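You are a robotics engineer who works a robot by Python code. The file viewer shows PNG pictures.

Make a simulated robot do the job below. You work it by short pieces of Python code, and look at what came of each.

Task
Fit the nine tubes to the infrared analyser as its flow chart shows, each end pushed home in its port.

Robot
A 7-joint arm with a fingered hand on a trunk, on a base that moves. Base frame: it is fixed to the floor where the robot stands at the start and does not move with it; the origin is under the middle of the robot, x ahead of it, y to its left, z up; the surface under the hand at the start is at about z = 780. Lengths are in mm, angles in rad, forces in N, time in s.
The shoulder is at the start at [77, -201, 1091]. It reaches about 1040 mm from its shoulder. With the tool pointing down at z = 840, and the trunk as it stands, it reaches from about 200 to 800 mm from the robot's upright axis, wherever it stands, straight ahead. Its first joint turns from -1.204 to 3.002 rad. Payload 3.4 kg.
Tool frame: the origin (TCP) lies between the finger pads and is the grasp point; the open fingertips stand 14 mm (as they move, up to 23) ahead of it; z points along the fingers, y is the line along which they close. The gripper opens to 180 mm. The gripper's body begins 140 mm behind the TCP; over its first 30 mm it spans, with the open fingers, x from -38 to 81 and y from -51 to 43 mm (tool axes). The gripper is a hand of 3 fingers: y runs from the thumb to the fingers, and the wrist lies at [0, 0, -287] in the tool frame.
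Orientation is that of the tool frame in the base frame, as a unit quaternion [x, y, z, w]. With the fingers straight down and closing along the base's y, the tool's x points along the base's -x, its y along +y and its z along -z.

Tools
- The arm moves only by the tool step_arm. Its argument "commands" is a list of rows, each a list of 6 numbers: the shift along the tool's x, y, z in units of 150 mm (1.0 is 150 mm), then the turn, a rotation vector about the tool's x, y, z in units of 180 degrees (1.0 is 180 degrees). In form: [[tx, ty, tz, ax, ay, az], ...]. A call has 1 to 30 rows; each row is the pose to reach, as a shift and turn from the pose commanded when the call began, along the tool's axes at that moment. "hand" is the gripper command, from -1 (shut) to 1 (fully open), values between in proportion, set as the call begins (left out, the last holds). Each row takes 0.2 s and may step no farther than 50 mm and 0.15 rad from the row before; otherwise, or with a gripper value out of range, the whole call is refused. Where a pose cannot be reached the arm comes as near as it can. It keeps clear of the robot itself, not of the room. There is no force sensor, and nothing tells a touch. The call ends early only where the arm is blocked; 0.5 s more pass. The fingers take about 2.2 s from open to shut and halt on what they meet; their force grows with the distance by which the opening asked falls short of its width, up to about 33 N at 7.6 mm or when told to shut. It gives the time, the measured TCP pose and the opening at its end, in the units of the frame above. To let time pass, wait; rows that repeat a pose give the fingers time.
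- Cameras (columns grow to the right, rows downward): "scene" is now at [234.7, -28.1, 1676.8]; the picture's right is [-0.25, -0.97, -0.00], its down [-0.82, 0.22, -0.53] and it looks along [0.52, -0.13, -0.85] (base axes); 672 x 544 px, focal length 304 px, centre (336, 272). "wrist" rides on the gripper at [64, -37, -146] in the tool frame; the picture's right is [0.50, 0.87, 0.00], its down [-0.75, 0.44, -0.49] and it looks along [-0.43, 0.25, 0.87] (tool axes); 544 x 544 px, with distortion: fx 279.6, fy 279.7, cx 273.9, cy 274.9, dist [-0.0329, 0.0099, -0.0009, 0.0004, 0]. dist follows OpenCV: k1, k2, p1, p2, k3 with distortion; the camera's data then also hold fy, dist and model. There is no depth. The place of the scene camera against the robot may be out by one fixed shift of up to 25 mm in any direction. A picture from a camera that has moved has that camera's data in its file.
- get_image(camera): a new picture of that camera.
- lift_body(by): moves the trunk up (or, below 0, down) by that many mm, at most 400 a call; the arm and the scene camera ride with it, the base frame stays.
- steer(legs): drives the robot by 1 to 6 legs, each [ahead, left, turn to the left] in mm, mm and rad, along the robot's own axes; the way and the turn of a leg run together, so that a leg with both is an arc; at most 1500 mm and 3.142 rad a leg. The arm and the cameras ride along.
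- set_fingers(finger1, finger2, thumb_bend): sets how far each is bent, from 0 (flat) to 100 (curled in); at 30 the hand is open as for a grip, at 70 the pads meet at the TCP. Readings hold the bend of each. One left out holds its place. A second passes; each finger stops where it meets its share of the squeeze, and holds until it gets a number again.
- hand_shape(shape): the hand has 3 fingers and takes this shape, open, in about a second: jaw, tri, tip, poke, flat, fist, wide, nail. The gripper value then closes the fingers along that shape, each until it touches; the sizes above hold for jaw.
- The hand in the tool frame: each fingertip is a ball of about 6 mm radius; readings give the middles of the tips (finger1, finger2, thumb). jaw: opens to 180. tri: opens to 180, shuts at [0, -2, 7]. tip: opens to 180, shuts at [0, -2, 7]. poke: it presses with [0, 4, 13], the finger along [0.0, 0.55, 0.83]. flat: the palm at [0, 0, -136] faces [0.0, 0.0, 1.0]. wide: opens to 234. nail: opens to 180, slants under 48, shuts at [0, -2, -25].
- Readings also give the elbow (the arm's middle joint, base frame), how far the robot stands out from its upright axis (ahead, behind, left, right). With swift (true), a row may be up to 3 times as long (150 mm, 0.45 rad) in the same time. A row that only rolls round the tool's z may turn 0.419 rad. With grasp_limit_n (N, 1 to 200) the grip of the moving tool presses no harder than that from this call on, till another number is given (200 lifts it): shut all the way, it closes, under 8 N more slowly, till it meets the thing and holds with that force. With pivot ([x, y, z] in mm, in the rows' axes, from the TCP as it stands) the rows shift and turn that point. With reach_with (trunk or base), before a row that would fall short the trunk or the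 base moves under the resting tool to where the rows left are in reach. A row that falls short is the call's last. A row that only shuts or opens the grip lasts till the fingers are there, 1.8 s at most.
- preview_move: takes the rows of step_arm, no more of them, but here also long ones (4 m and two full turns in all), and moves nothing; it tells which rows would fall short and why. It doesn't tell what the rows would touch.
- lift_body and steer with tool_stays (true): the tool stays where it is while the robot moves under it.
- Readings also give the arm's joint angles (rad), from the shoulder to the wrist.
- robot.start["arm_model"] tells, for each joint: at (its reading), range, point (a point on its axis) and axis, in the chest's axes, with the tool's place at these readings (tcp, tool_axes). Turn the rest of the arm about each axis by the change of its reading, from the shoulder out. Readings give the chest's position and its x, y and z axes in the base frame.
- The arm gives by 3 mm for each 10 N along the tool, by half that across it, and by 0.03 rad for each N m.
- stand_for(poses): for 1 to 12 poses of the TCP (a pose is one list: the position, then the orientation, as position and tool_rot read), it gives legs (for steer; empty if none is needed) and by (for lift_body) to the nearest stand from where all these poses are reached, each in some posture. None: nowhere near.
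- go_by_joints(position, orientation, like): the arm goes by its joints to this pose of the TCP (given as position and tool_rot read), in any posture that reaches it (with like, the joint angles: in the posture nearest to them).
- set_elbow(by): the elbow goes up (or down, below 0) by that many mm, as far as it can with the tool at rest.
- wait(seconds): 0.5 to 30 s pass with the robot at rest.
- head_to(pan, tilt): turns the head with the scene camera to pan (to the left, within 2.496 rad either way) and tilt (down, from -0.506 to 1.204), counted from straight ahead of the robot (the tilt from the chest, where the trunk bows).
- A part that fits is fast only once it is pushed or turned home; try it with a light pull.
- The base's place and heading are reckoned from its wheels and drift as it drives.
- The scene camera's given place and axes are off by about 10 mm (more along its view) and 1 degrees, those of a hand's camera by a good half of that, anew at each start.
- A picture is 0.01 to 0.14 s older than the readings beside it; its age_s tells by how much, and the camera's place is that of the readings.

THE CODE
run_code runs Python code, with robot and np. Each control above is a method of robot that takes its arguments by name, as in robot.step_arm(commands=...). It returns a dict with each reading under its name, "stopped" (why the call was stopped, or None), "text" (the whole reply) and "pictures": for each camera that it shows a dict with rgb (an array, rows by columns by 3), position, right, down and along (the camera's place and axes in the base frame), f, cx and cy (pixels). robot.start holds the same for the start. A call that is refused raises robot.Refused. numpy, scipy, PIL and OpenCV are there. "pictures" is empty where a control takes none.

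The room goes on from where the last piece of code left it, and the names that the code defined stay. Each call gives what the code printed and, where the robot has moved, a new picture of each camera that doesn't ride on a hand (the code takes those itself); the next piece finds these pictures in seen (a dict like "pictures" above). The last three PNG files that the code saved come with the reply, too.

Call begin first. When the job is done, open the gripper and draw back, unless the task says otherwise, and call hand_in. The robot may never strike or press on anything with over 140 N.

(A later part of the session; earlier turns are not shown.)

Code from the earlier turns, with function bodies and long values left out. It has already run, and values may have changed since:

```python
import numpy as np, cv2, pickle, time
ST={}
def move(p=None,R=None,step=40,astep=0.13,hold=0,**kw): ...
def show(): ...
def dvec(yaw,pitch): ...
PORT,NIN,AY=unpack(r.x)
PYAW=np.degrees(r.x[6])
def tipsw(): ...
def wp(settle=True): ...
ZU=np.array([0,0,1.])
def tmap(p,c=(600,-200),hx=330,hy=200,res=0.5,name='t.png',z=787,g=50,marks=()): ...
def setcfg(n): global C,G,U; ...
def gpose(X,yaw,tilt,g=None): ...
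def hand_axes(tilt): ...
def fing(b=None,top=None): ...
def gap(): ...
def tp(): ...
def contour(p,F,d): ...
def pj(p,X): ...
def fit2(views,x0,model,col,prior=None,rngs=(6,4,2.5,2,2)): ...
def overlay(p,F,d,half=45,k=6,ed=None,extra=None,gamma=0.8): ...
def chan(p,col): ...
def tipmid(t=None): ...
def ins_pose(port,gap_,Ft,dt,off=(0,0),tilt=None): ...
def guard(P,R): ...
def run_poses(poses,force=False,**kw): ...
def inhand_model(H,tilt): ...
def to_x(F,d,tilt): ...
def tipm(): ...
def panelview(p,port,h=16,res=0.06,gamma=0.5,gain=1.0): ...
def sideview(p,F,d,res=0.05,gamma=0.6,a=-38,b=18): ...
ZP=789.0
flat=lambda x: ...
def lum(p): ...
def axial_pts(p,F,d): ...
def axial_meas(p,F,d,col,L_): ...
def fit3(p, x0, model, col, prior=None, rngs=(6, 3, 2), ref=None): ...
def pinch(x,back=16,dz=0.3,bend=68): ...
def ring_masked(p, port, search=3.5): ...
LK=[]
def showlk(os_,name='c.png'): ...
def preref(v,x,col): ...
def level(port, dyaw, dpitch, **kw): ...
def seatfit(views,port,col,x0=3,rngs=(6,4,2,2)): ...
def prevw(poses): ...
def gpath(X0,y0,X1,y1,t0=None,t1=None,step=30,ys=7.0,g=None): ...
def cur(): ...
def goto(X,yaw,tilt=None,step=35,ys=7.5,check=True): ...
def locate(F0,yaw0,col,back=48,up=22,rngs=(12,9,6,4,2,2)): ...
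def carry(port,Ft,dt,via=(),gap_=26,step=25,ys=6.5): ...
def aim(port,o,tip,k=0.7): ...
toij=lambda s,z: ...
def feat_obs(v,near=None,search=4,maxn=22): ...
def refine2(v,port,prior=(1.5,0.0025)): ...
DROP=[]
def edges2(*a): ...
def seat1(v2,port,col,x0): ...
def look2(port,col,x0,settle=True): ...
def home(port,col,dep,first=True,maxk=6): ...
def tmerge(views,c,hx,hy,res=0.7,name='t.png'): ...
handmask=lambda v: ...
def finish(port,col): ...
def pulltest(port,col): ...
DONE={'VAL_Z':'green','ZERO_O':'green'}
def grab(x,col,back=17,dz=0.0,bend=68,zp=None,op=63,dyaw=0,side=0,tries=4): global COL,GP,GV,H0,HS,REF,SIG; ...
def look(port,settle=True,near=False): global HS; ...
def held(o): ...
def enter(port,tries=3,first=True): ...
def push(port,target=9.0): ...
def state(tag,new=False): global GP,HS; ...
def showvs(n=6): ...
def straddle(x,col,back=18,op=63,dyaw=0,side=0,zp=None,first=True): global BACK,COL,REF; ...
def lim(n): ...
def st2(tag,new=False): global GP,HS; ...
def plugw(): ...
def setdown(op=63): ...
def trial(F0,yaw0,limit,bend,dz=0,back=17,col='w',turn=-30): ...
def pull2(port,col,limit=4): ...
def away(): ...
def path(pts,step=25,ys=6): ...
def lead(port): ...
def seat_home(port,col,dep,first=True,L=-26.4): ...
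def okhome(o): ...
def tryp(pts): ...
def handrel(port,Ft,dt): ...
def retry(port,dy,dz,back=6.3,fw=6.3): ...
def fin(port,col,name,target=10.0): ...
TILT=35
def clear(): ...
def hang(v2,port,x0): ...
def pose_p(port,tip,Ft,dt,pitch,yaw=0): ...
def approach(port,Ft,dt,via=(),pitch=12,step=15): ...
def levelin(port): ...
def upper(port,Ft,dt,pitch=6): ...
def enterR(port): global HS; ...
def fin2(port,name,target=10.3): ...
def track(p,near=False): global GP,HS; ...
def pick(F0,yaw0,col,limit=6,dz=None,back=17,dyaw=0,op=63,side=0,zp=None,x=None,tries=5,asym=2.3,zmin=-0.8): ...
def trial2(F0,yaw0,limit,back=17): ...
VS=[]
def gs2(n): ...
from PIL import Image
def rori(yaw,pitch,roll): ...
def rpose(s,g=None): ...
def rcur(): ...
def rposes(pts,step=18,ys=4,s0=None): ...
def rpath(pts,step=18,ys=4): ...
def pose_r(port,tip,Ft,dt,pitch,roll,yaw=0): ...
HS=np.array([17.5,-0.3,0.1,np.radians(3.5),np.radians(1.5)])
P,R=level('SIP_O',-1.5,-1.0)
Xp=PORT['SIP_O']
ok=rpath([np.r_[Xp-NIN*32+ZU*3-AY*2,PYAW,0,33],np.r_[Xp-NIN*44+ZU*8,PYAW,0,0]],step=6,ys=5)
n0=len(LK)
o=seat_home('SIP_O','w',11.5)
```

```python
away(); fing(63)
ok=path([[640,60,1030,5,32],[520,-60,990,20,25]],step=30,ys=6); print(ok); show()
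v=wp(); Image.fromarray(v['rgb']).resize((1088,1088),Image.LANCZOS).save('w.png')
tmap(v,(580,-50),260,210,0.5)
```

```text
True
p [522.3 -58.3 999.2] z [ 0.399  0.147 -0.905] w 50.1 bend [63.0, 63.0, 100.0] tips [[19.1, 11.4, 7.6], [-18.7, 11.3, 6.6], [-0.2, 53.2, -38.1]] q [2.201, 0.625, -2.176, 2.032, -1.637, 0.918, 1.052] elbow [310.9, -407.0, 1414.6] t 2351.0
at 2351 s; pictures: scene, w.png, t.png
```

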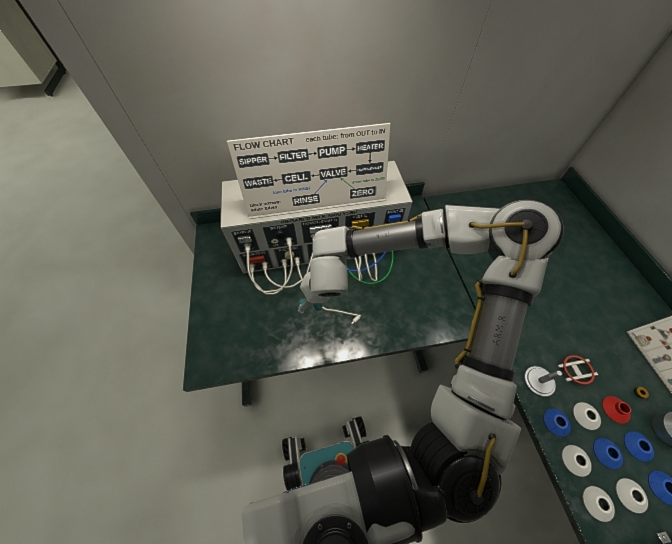

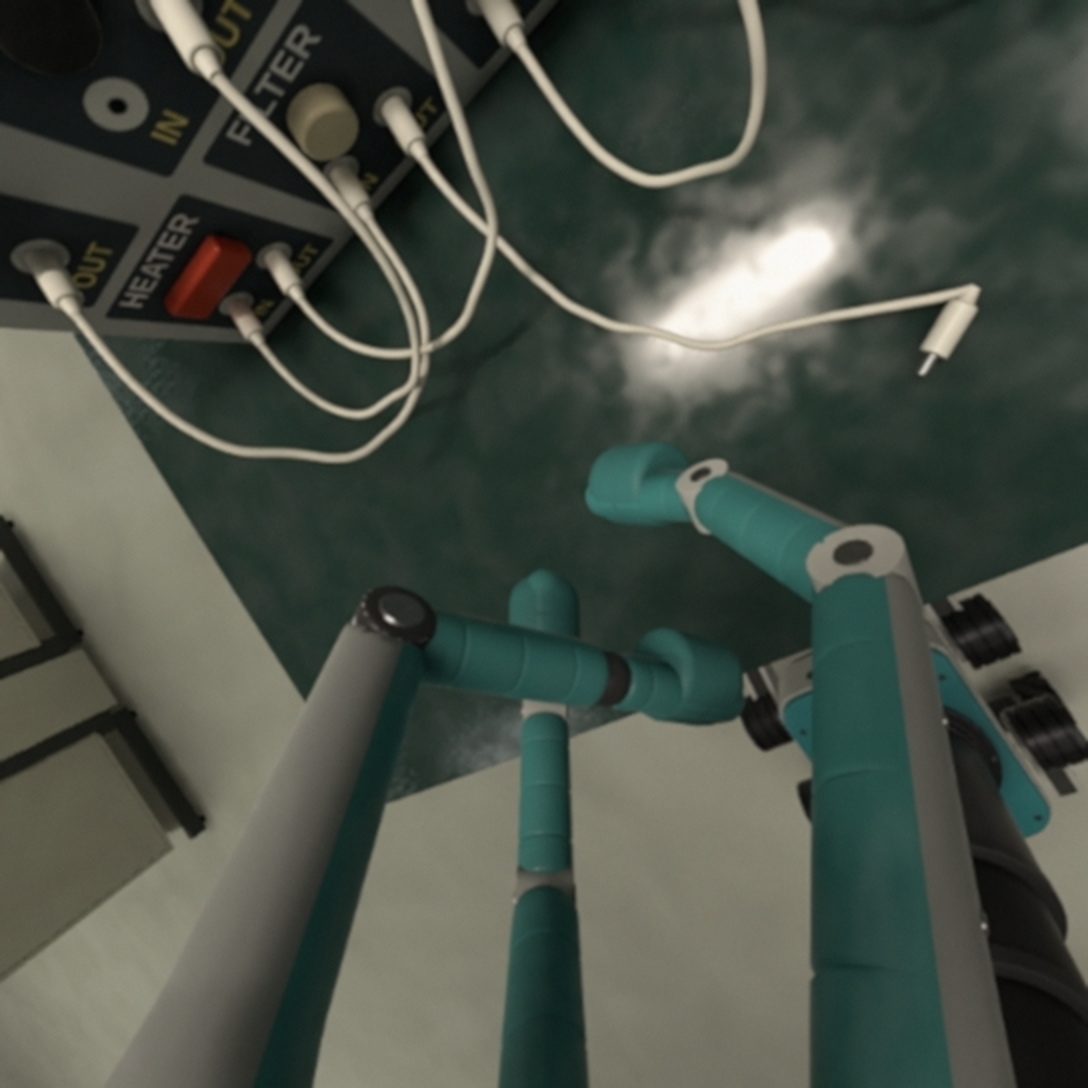

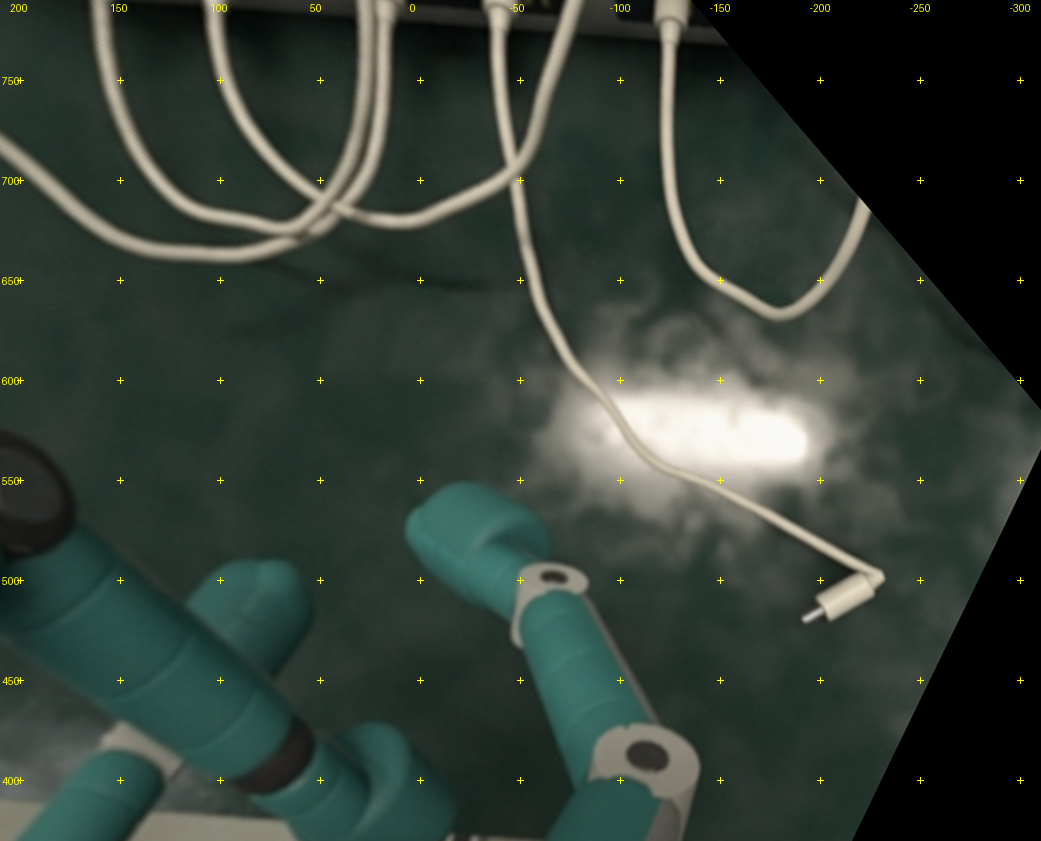

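```python
print(tryp([[500,-240,900,120,35],[505,-240,815,120,35],[493,-216,789,120,35]]))
ok=path([[505,-235,890,120,35]],step=30,ys=7); print(ok)
x,v,info=locate([485,-202],120,'w'); show()
tmap(v,(500,-200),80,70,0.2)
```

```text
every row is in reach
True
loc [ 486.1 -200.8] 120.5 44 0.05 [[27, 9, 2, 6]]
p [ 508.1 -241.9  821.4] z [-0.288  0.501 -0.816] w 50.1 bend [63.0, 63.0, 100.0] tips [[19.1, 11.4, 7.6], [-18.7, 11.3, 6.6], [-0.2, 53.2, -38.1]] q [1.482, 0.934, -2.004, 1.234, -0.836, 1.271, -2.068] elbow [279.7, -492.6, 1203.2] t 2357.4
at 2357 s; pictures: scene, t.png
```

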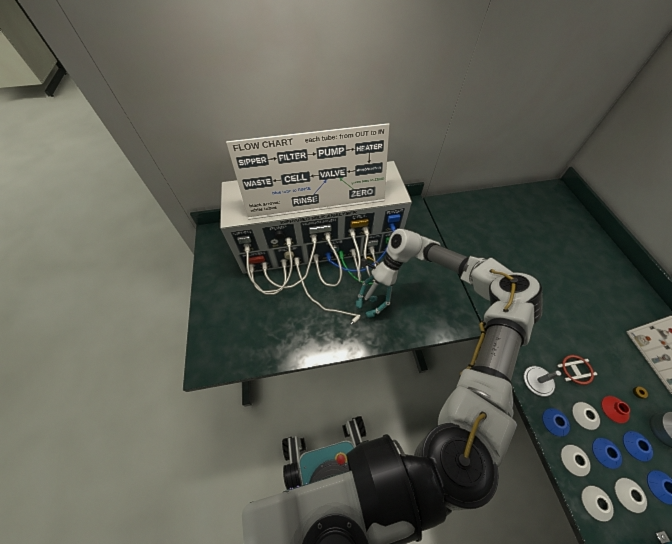

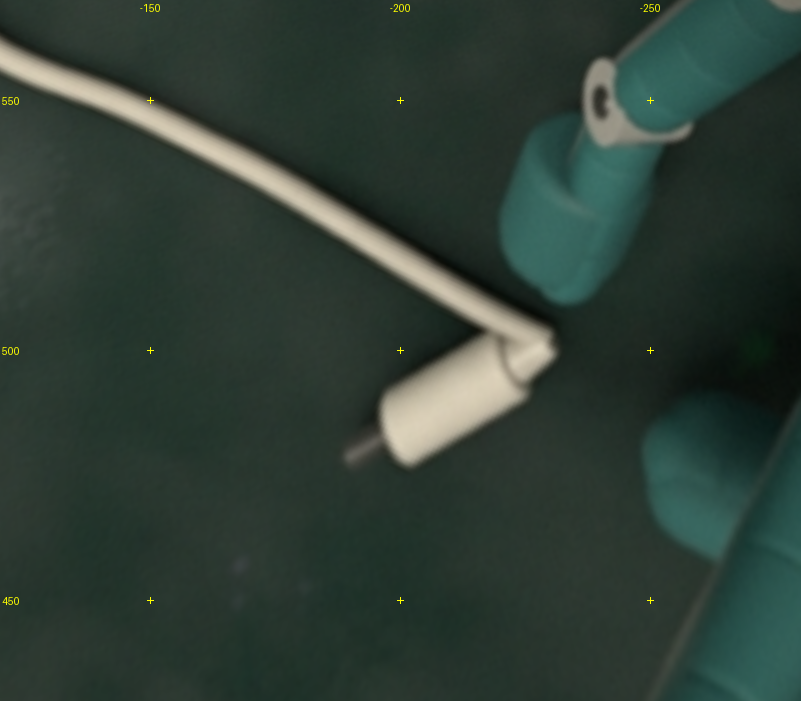

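```python
Ft,dt=pick(None,120,'w',limit=7,dz=0.2,back=12,op=64,asym=3.5,zmin=-2.2,tries=3,x=x)
move(ST['cp']+ZU*12,step=5); Ft,dt=st2('up'); showvs(2)
print(tryp([[462,-130,803,135,35],[455,-30,803,135,35],[490,75,803,112,35]]))
```

```text
pre: z 787.8 lat 1.1 back 13.6 n 39 0.16
shut   h [11.8 -0.2  2.5] [-7.2  6.2] 26 0.23 open 23.6 f1 [  2.4 -12.5  -0.8] f2 [ 2.2 11.1 -1.8] plugz 790.4
poor grip [67.0, 67.0, 100.0]
loc [ 481.2 -197.3] 119.1 44 0.07 [[27, 9, 2, 6]]
 pre: z 789.0 lat 2.0 back 14.1 n 38 0.24
shut   h [12.1 -0.3  3.2] [-11.1  15.9] 27 0.19 open 23.3 f1 [  2.7 -12.2  -1.9] f2 [ 1.5 11.1 -2. ] plugz 791.4
poor grip [66.0, 67.0, 100.0]
loc [ 475.4 -194.7] 117.6 44 0.07 [[27, 9, 2, 6]]
 pre: z 789.0 lat 2.0 back 13.6 n 36 0.3
shut   h [12.2 -0.8  2.9] [-8.8  8.7] 25 0.2 open 24.7 f1 [  3.  -12.1  -0.6] f2 [ 1.6 12.5 -1.4] plugz 791.5
poor grip [67.0, 67.0, 100.0]
Traceback (most recent call last):
  File "code224", line 1, in <module>
    Ft,dt=pick(None,120,'w',limit=7,dz=0.2,back=12,op=64,asym=3.5,zmin=-2.2,tries=3,x=x)
          ~~~~^^^^^^^^^^^^^^^^^^^^^^^^^^^^^^^^^^^^^^^^^^^^^^^^^^^^^^^^^^^^^^^^^^^^^^^^^^
  File "code185", line 12, in pick
    raise Exception('no grip')
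Exception: no grip
at 2388 s; pictures: scene
```

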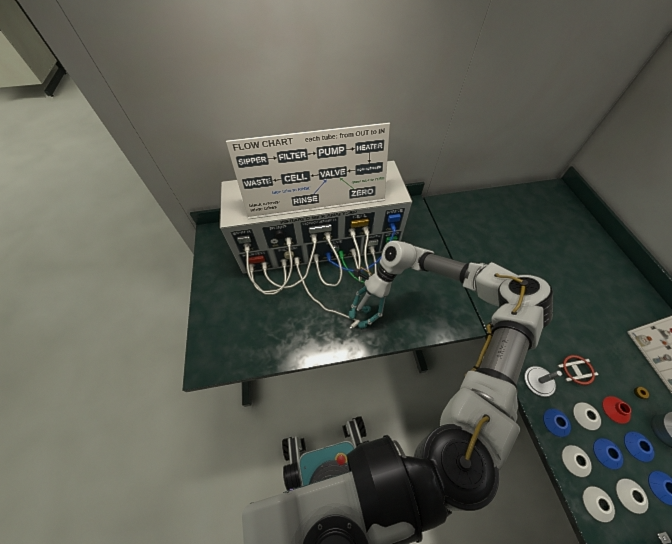

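```python
showvs(3); show()
```

```text
p [ 479.1 -204.3  817.3] z [-0.262  0.51  -0.819] w 50.7 bend [64.0, 64.0, 100.0] tips [[17.2, 9.9, 7.2], [-17.9, 9.7, 8.1], [-0.2, 53.2, -38.1]] q [1.508, 0.979, -2.033, 1.424, -0.871, 1.143, -1.927] elbow [268.1, -505.2, 1204.7] t 2387.9
at 2388 s; pictures: c.png
```

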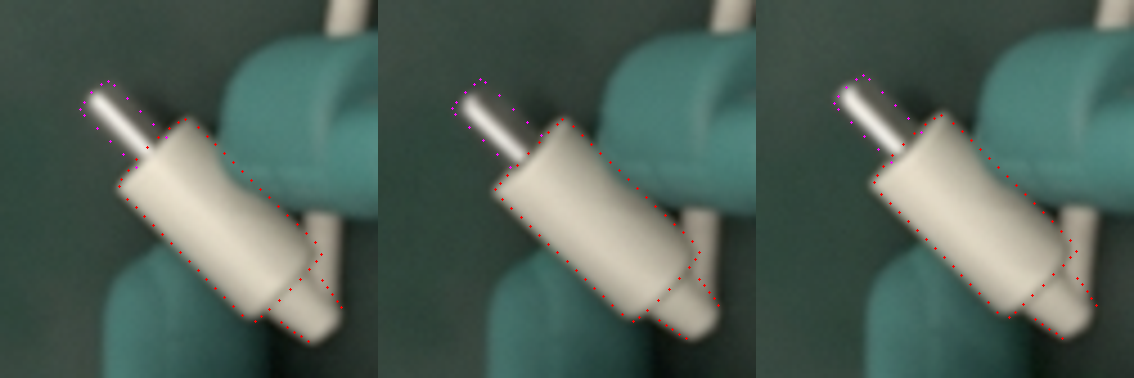

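```python
x,v,info=locate([471,-193],118,'w')
X,yaw,xf=straddle(x,'w',back=11,op=64)
move(*gpose(X+[0,0,1.0],yaw,TILT),grasp_limit_n=7); fing(70); Ft,dt=st2('shut',True)
if 18<gap()<26:
    move(ST['cp']+ZU*10,step=5); Ft,dt=st2('up')
    ok=path([[462,-130,801,135,35]],step=14,ys=4); Ft,dt=st2('a')
showvs(3); v=VS[-1][0]; Image.fromarray(v['rgb']).resize((1088,1088),Image.LANCZOS).save('w.png')
```

```text
loc [ 469.  -190.5] 115.3 44 0.06 [[27, 9, 2, 6]]
 pre: z 788.1 lat 2.6 back 13.9 n 38 0.18
shut   h [ 7.6 -0.4 -0.2] [ -1.2 -14.1] 10 0.37 open 11.6 f1 [ 3.7 -6.2  0.9] f2 [0.4 4.9 0.3] plugz 789.3
at 2396 s; pictures: scene, c.png, w.png
```

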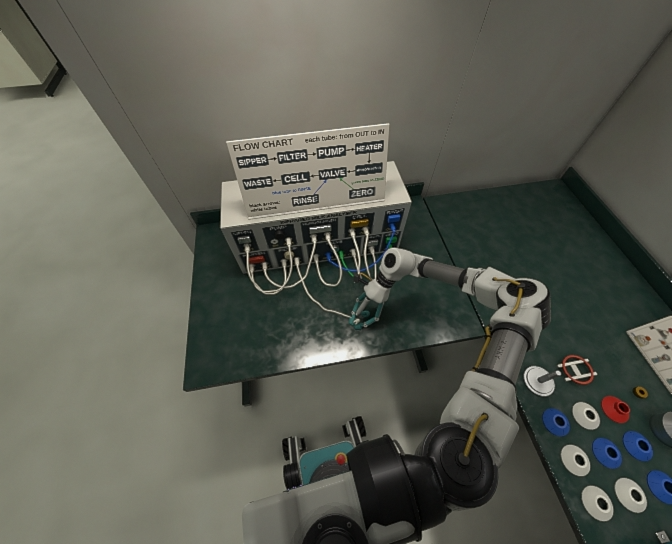

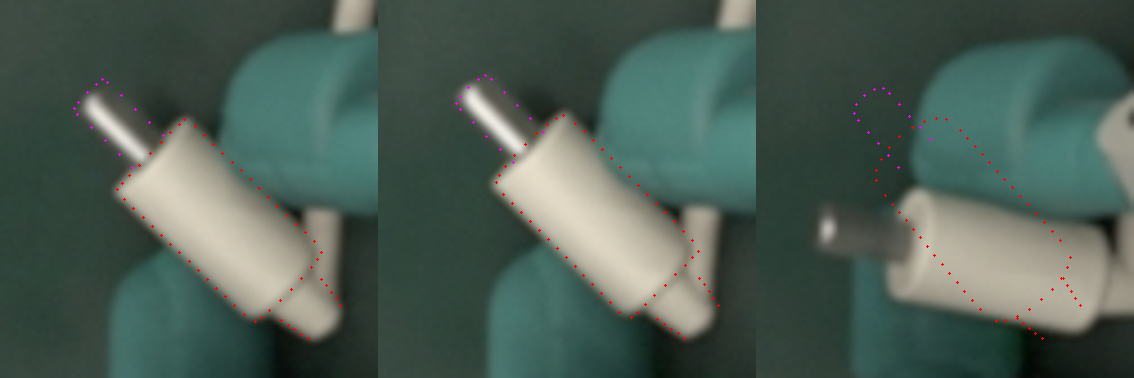

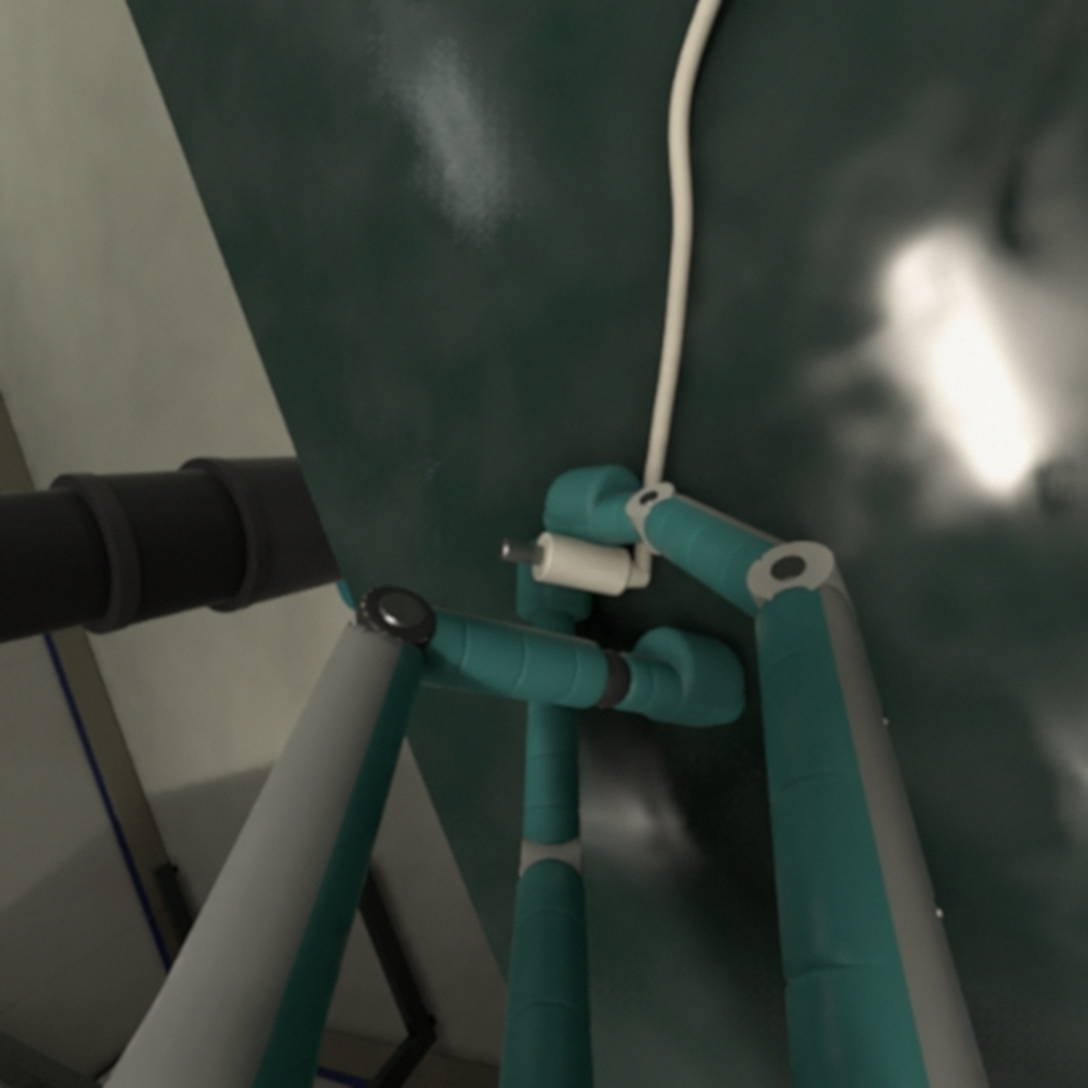

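```python
fing(66); fing(63); move(ST['cp']+ZU*22,step=8)
v=wp(); tmap(v,(475,-190),80,70,0.2)
```

```text
at 2401 s; pictures: scene, t.png
```

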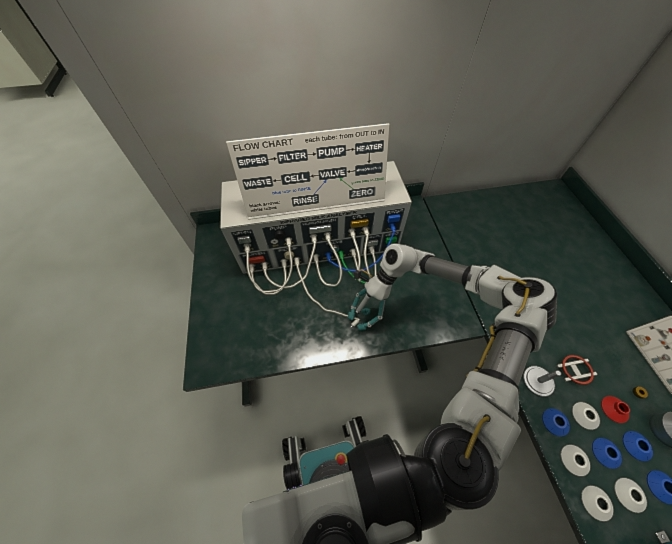

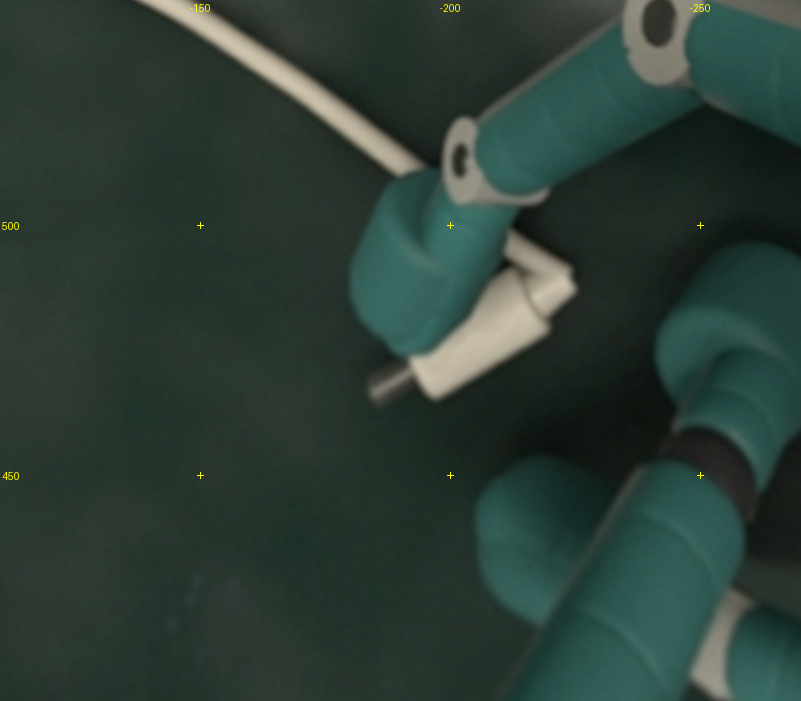

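```python
x,v,info=locate([470,-193],120,'w')
d=dvec(x[2],0); lat=np.cross(ZU,d); yaw=np.degrees(x[2]); X=np.array([x[0],x[1],ZP])-12*d+lat*2.0
fing(64); move(*gpose(X+[0,0,16],yaw,TILT)); move(*gpose(X+[0,0,3.0],yaw,TILT),step=6,grasp_limit_n=7)
print(tipsw()[:2].round(1)); BACK=13
fing(70); Ft,dt=st2('shut',True); n0=len(VS)-1
if 18<gap()<26:
    move(ST['cp']+ZU*8,step=4); Ft,dt=st2('up')
    ok=path([[460,-130,801,135,35]],step=14,ys=4); Ft,dt=st2('a')
showvs(len(VS)-n0); v=VS[-1][0]; Image.fromarray(v['rgb']).resize((1088,1088),Image.LANCZOS).save('w.png')
```

```text
loc [ 473.5 -194.9] 121.1 44 0.06 [[27, 9, 2, 6]]
[[ 494.  -198.3  787.9]
 [ 464.6 -216.2  788.5]]
shut   h [15.3 -0.1  0.5] [-12.8  24.9] 26 0.17 open 23.1 f1 [  1.  -12.5  -2.3] f2 [ 0.3 10.5 -0.8] plugz 789.4
up     h [14.5 -0.4  0.7] [-12.   25.2] 26 0.15 open 23.0 f1 [  1.  -12.5  -2.3] f2 [ 1.  10.4 -0.6] plugz 798.8
a      h [14.3 -0.5  0.6] [-12.2  25.3] 28 0.23 open 23.0 f1 [  1.  -12.5  -2.3] f2 [ 1.  10.4 -0.6] plugz 799.8
at 2411 s; pictures: scene, c.png, w.png
```

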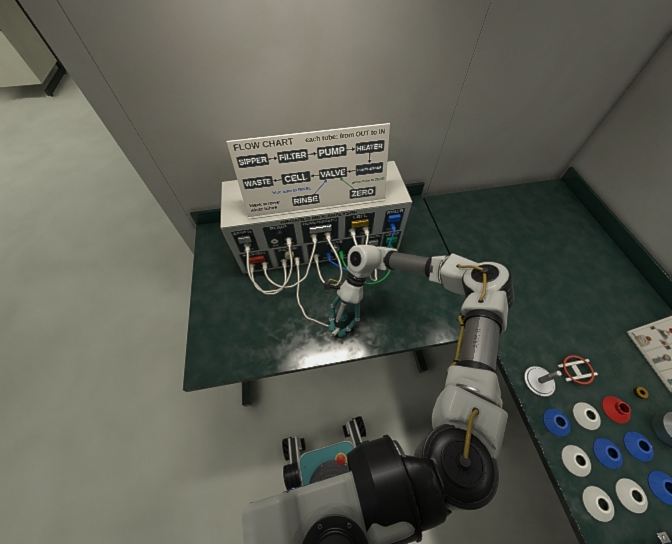

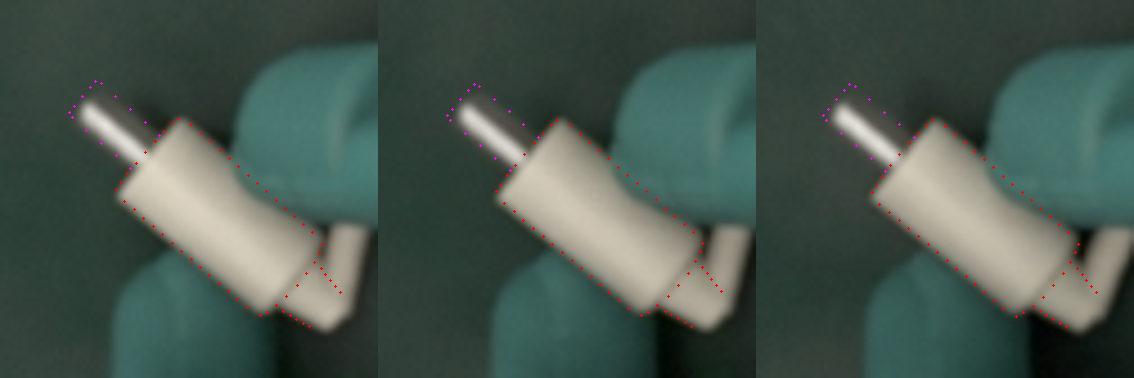

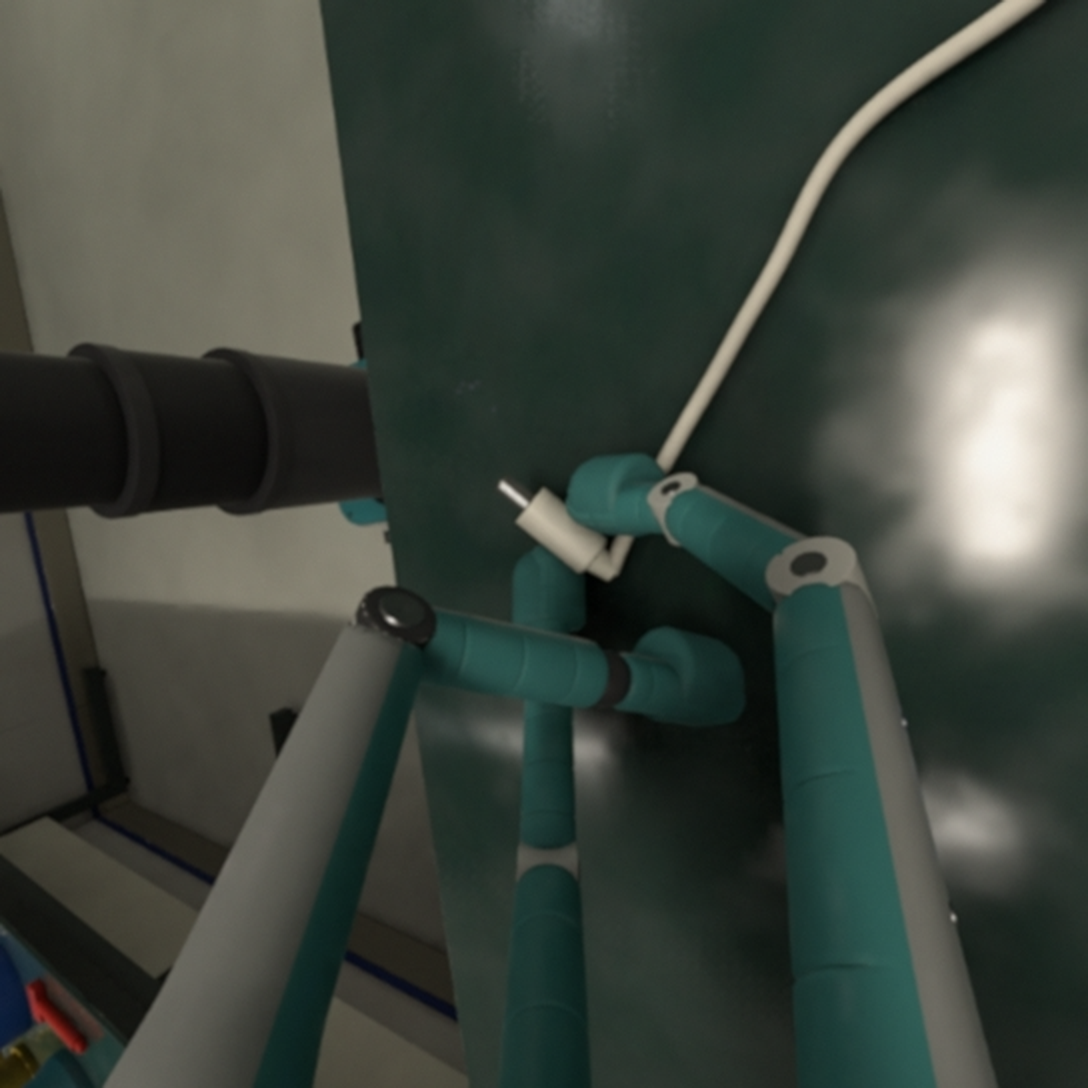

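```python
n0=len(VS)
for w_ in [[432,-40,803,138,35],[452,65,803,132,35],[490,125,803,112,30]]:
    ok=path([w_],step=14,ys=4); Ft,dt=st2('a')
    if not ok or gap()<18: break
showvs(len(VS)-n0); v=VS[-1][0]; Image.fromarray(v['rgb']).resize((1088,1088),Image.LANCZOS).save('w.png'); print(plugw()); show()
```

```text
a      h [14.2 -0.6  0.7] [-11.1  24.5] 28 0.18 open 23.0 f1 [  1.  -12.5  -2.3] f2 [ 1.  10.4 -0.6] plugz 801.7
a      h [14.2 -0.6  0.5] [-10.9  24.4] 31 0.24 open 23.0 f1 [  1.  -12.5  -2.3] f2 [ 1.  10.4 -0.6] plugz 801.2
a      h [14.  -0.8  1. ] [-9.  20.8] 32 0.29 open 23.0 f1 [  1.  -12.5  -2.3] f2 [ 1.  10.4 -0.6] plugz 801.9
(array([488.436, 139.456, 805.748]), np.float64(103.2935603625079))
p [489.3 127.5 811.9] z [-0.186  0.464 -0.866] w 52.1 bend [66.0, 67.0, 100.0] tips [[12.5, 7.5, 9.4], [-10.4, 6.5, 8.1], [-0.2, 53.2, -38.1]] q [1.546, 0.335, -2.063, 1.398, -0.97, 0.791, -1.239] elbow [401.7, -301.9, 1208.1] t 2417.9
at 2418 s; pictures: scene, c.png, w.png
```

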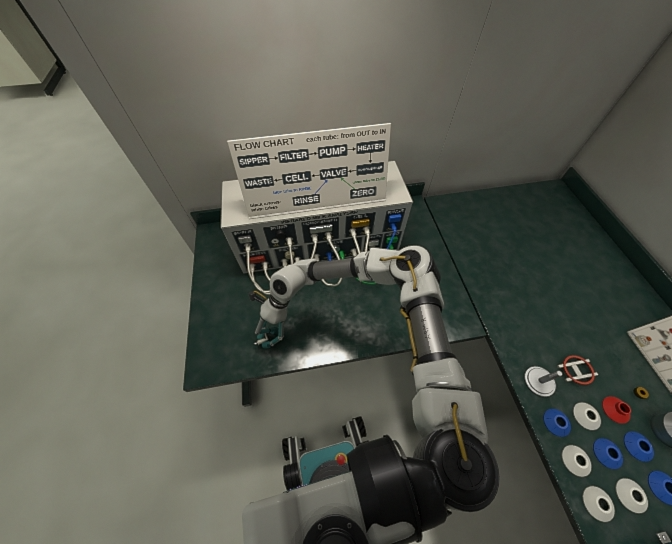

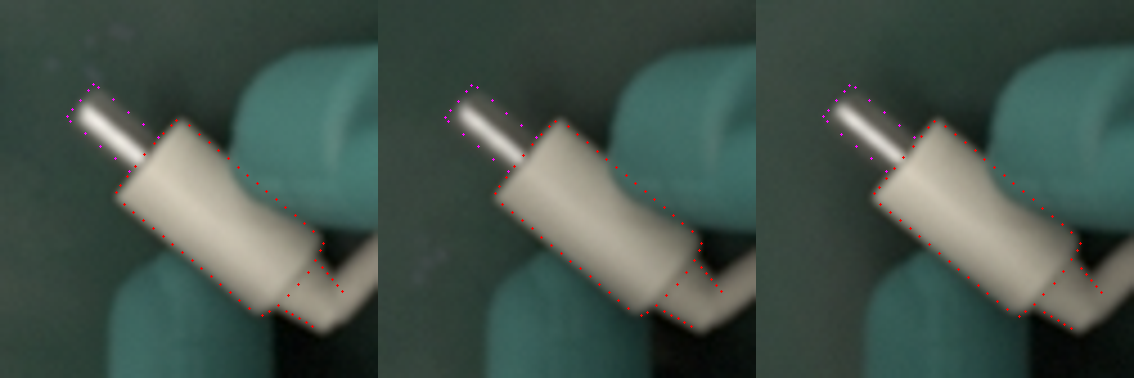

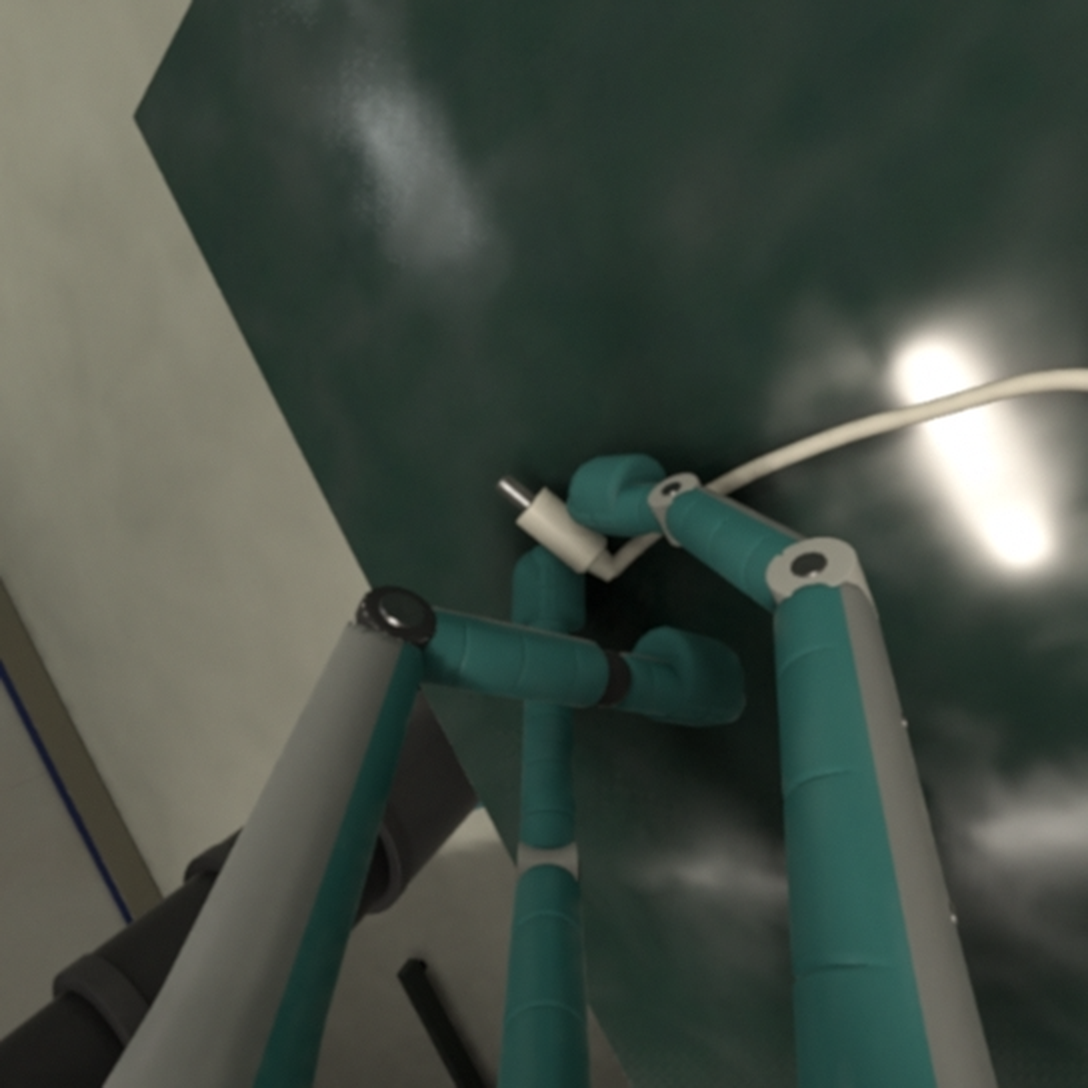

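```python
n0=len(VS)
for w_ in [[500,150,803,130,30],[525,185,801,132,25]]:
    ok=path([w_],step=10,ys=4); Ft,dt=st2('a')
    if not ok or gap()<18: break
showvs(len(VS)-n0); v=VS[-1][0]; tmap(v,(580,120),170,140,0.4); print(plugw()); show()
```

```text
a      h [14.1 -0.6  0.3] [-11.6  27. ] 34 0.19 open 23.0 f1 [  1.  -12.5  -2.3] f2 [ 1.  10.4 -0.6] plugz 800.2
a      h [14.9 -0.6 -0.5] [-12.6  30.6] 37 0.18 open 22.7 f1 [ -0.1 -12.3  -1.4] f2 [ 1.  10.4 -0.6] plugz 798.6
(array([518.262, 198.99 , 803.863]), np.float64(120.30015822929643))
p [521.9 188.7 809.6] z [-0.283  0.312 -0.907] w 51.7 bend [66.0, 67.0, 100.0] tips [[12.3, 7.9, 8.1], [-10.4, 6.5, 8.1], [-0.2, 53.2, -38.1]] q [1.496, 0.024, -2.032, 0.942, -0.899, 1.105, -1.614] elbow [411.1, -183.0, 1190.7] t 2422.7
at 2423 s; pictures: scene, c.png, t.png
```

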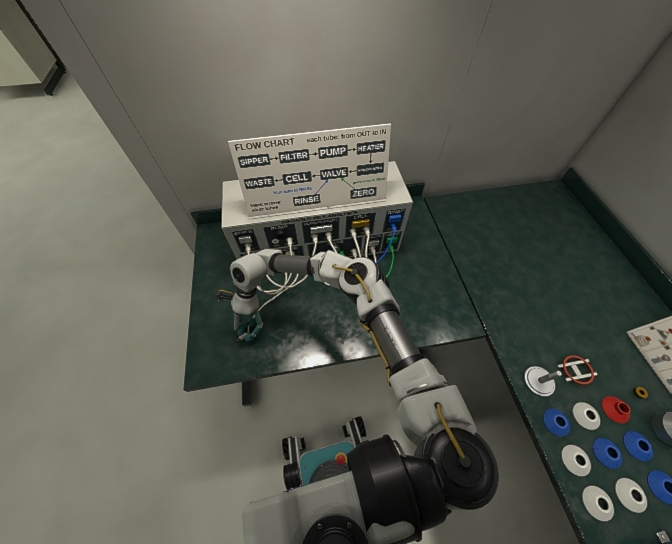

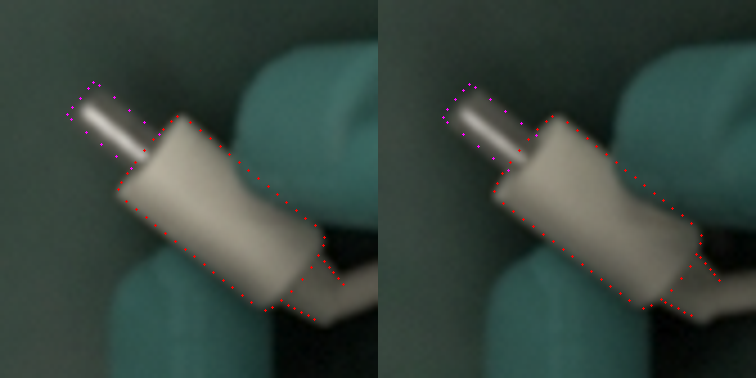

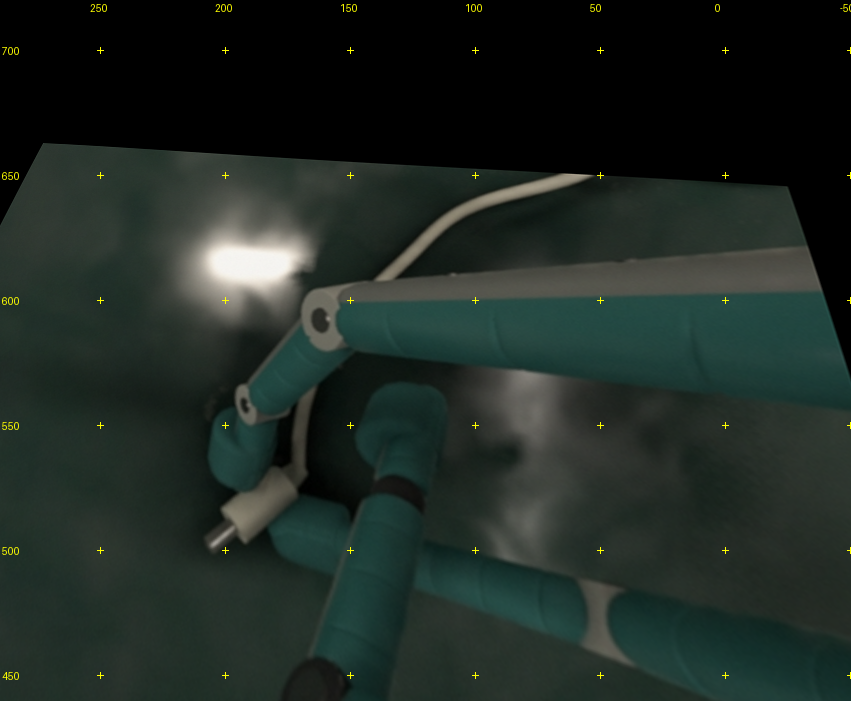

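```python
X0,y0,t0=cur(); path([[X0[0]+4,X0[1]-3,797,130,18]],step=4,ys=4); X0,y0,t0=cur()
move(*gpose([X0[0],X0[1],792],y0,t0),step=3); fing(65); fing(63); move(ST['cp']+ZU*22,step=10)
path([[548,150,815,120,35]],step=15,ys=5)
v=wp(); tmap(v,(545,175),90,70,0.2)
```

```text
at 2435 s; pictures: scene, t.png
```

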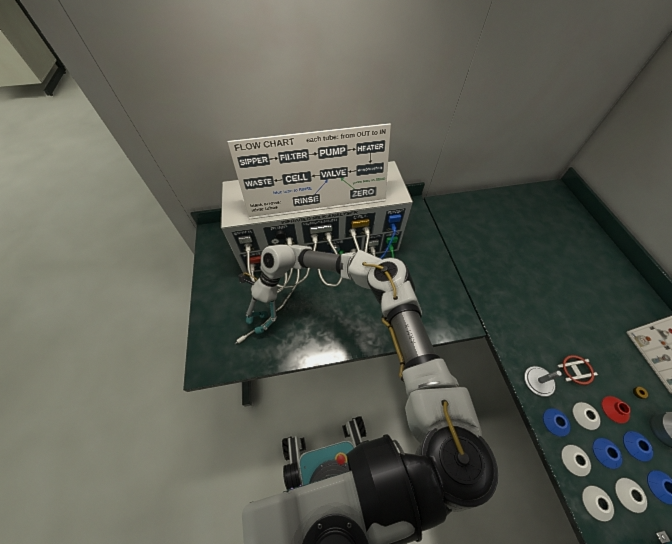

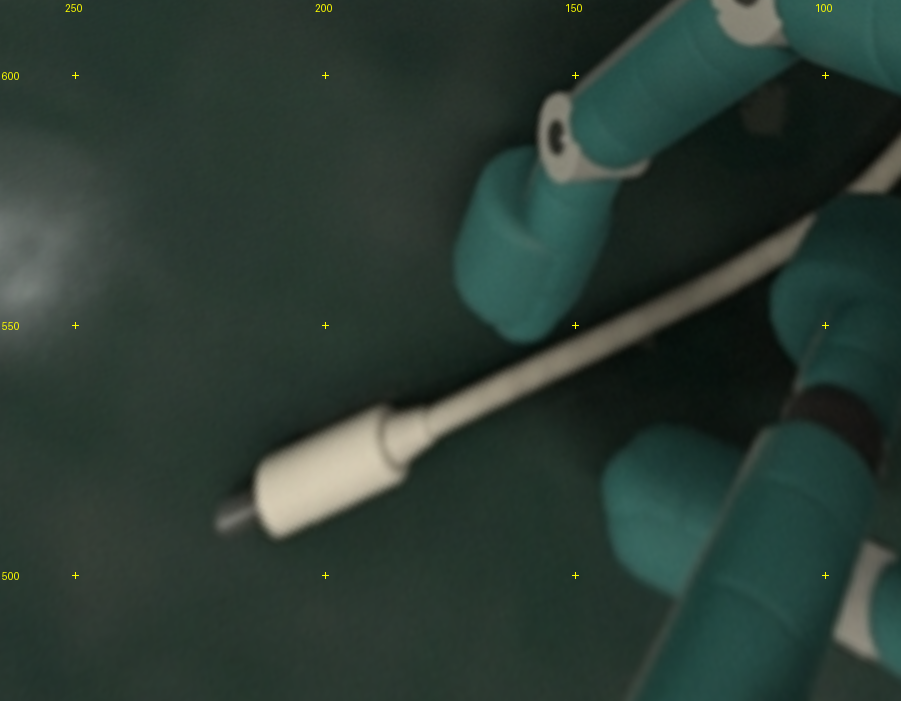

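```python
Ft,dt=pick([516,210,789],115,'w',limit=10,dz=0.2,back=17.5,op=63,asym=1.8,zmin=-0.9,tries=6)
move(ST['cp']+ZU*12,step=5); Ft,dt=st2('up'); n0=len(VS)-2
for s in [[525,170,840,102,3,0],[560,150,895,62,5,3]]:
    if not(VS[-1][3]['n']>20 and gap()>19.5 and HS[2]>-2.5 and abs(np.degrees(HS[4]))<10): break
    ok=rpath([s],step=18,ys=5); Ft,dt=st2('w'); print(ok,np.round(ST['r']['joint angles'],2))
    if not ok: break
showvs(len(VS)-n0)
Image.fromarray(VS[-1][0]['rgb']).resize((1088,1088),Image.LANCZOS).save('w.png')
```

```text
loc [516.3 209.9] 114.9 51 0.13 [[28, 9, 4, 10]]
 pre: z 787.6 lat -0.2 back 17.6 n 47 0.16
shut   h [17.4 -0.7 -0.7] [2.2 2.2] 36 0.11 open 22.4 f1 [ 2.8 -5.6  2.1] f2 [ 2.3 16.5 -1.7] plugz 788.1
poor grip [70.0, 65.0, 100.0]
loc [512.3 208.6] 116.4 51 0.1 [[28, 9, 4, 10]]
 pre: z 788.9 lat 0.4 back 18.0 n 47 0.21
shut   h [16.  -1.1 -0.8] [2.8 2.6] 36 0.11 open 21.7 f1 [ 3.7 -4.7  2.1] f2 [ 2.3 16.8 -0.8] plugz 789.0
poor grip [70.0, 65.0, 100.0]
loc [510.  205.8] 118.0 51 0.13 [[28, 9, 4, 10]]
 pre: z 787.9 lat 0.1 back 18.5 n 47 0.21
shut   h [17.3 -0.6  0.1] [-1.2  1.2] 36 0.12 open 22.0 f1 [  2.3 -11.1  -1.9] f2 [ 1.5 10.9 -0.9] plugz 787.7
up     h [17.8 -0.9  0.5] [-0.8  1.4] 38 0.1 open 21.6 f1 [  1.3 -10.8  -2. ] f2 [ 0.1 10.8 -2.5] plugz 798.4
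w      h [17.9 -0.9  0.5] [-1.2  3.7] 36 0.05 open 21.6 f1 [  1.3 -10.8  -2. ] f2 [ 0.1 10.8 -2.5] plugz 837.6
True [ 1.52  0.32 -2.    1.34 -0.86  0.71 -1.2 ]
w      h [18.2 -0.5 -0.4] [1.1 3.7] 33 0.19 open 21.6 f1 [  1.3 -10.8  -2. ] f2 [ 0.1 10.8 -2.5] plugz 891.9
True [ 1.96  0.25 -2.45  1.68 -1.    0.1  -0.14]
at 2468 s; pictures: scene, c.png, w.png
```

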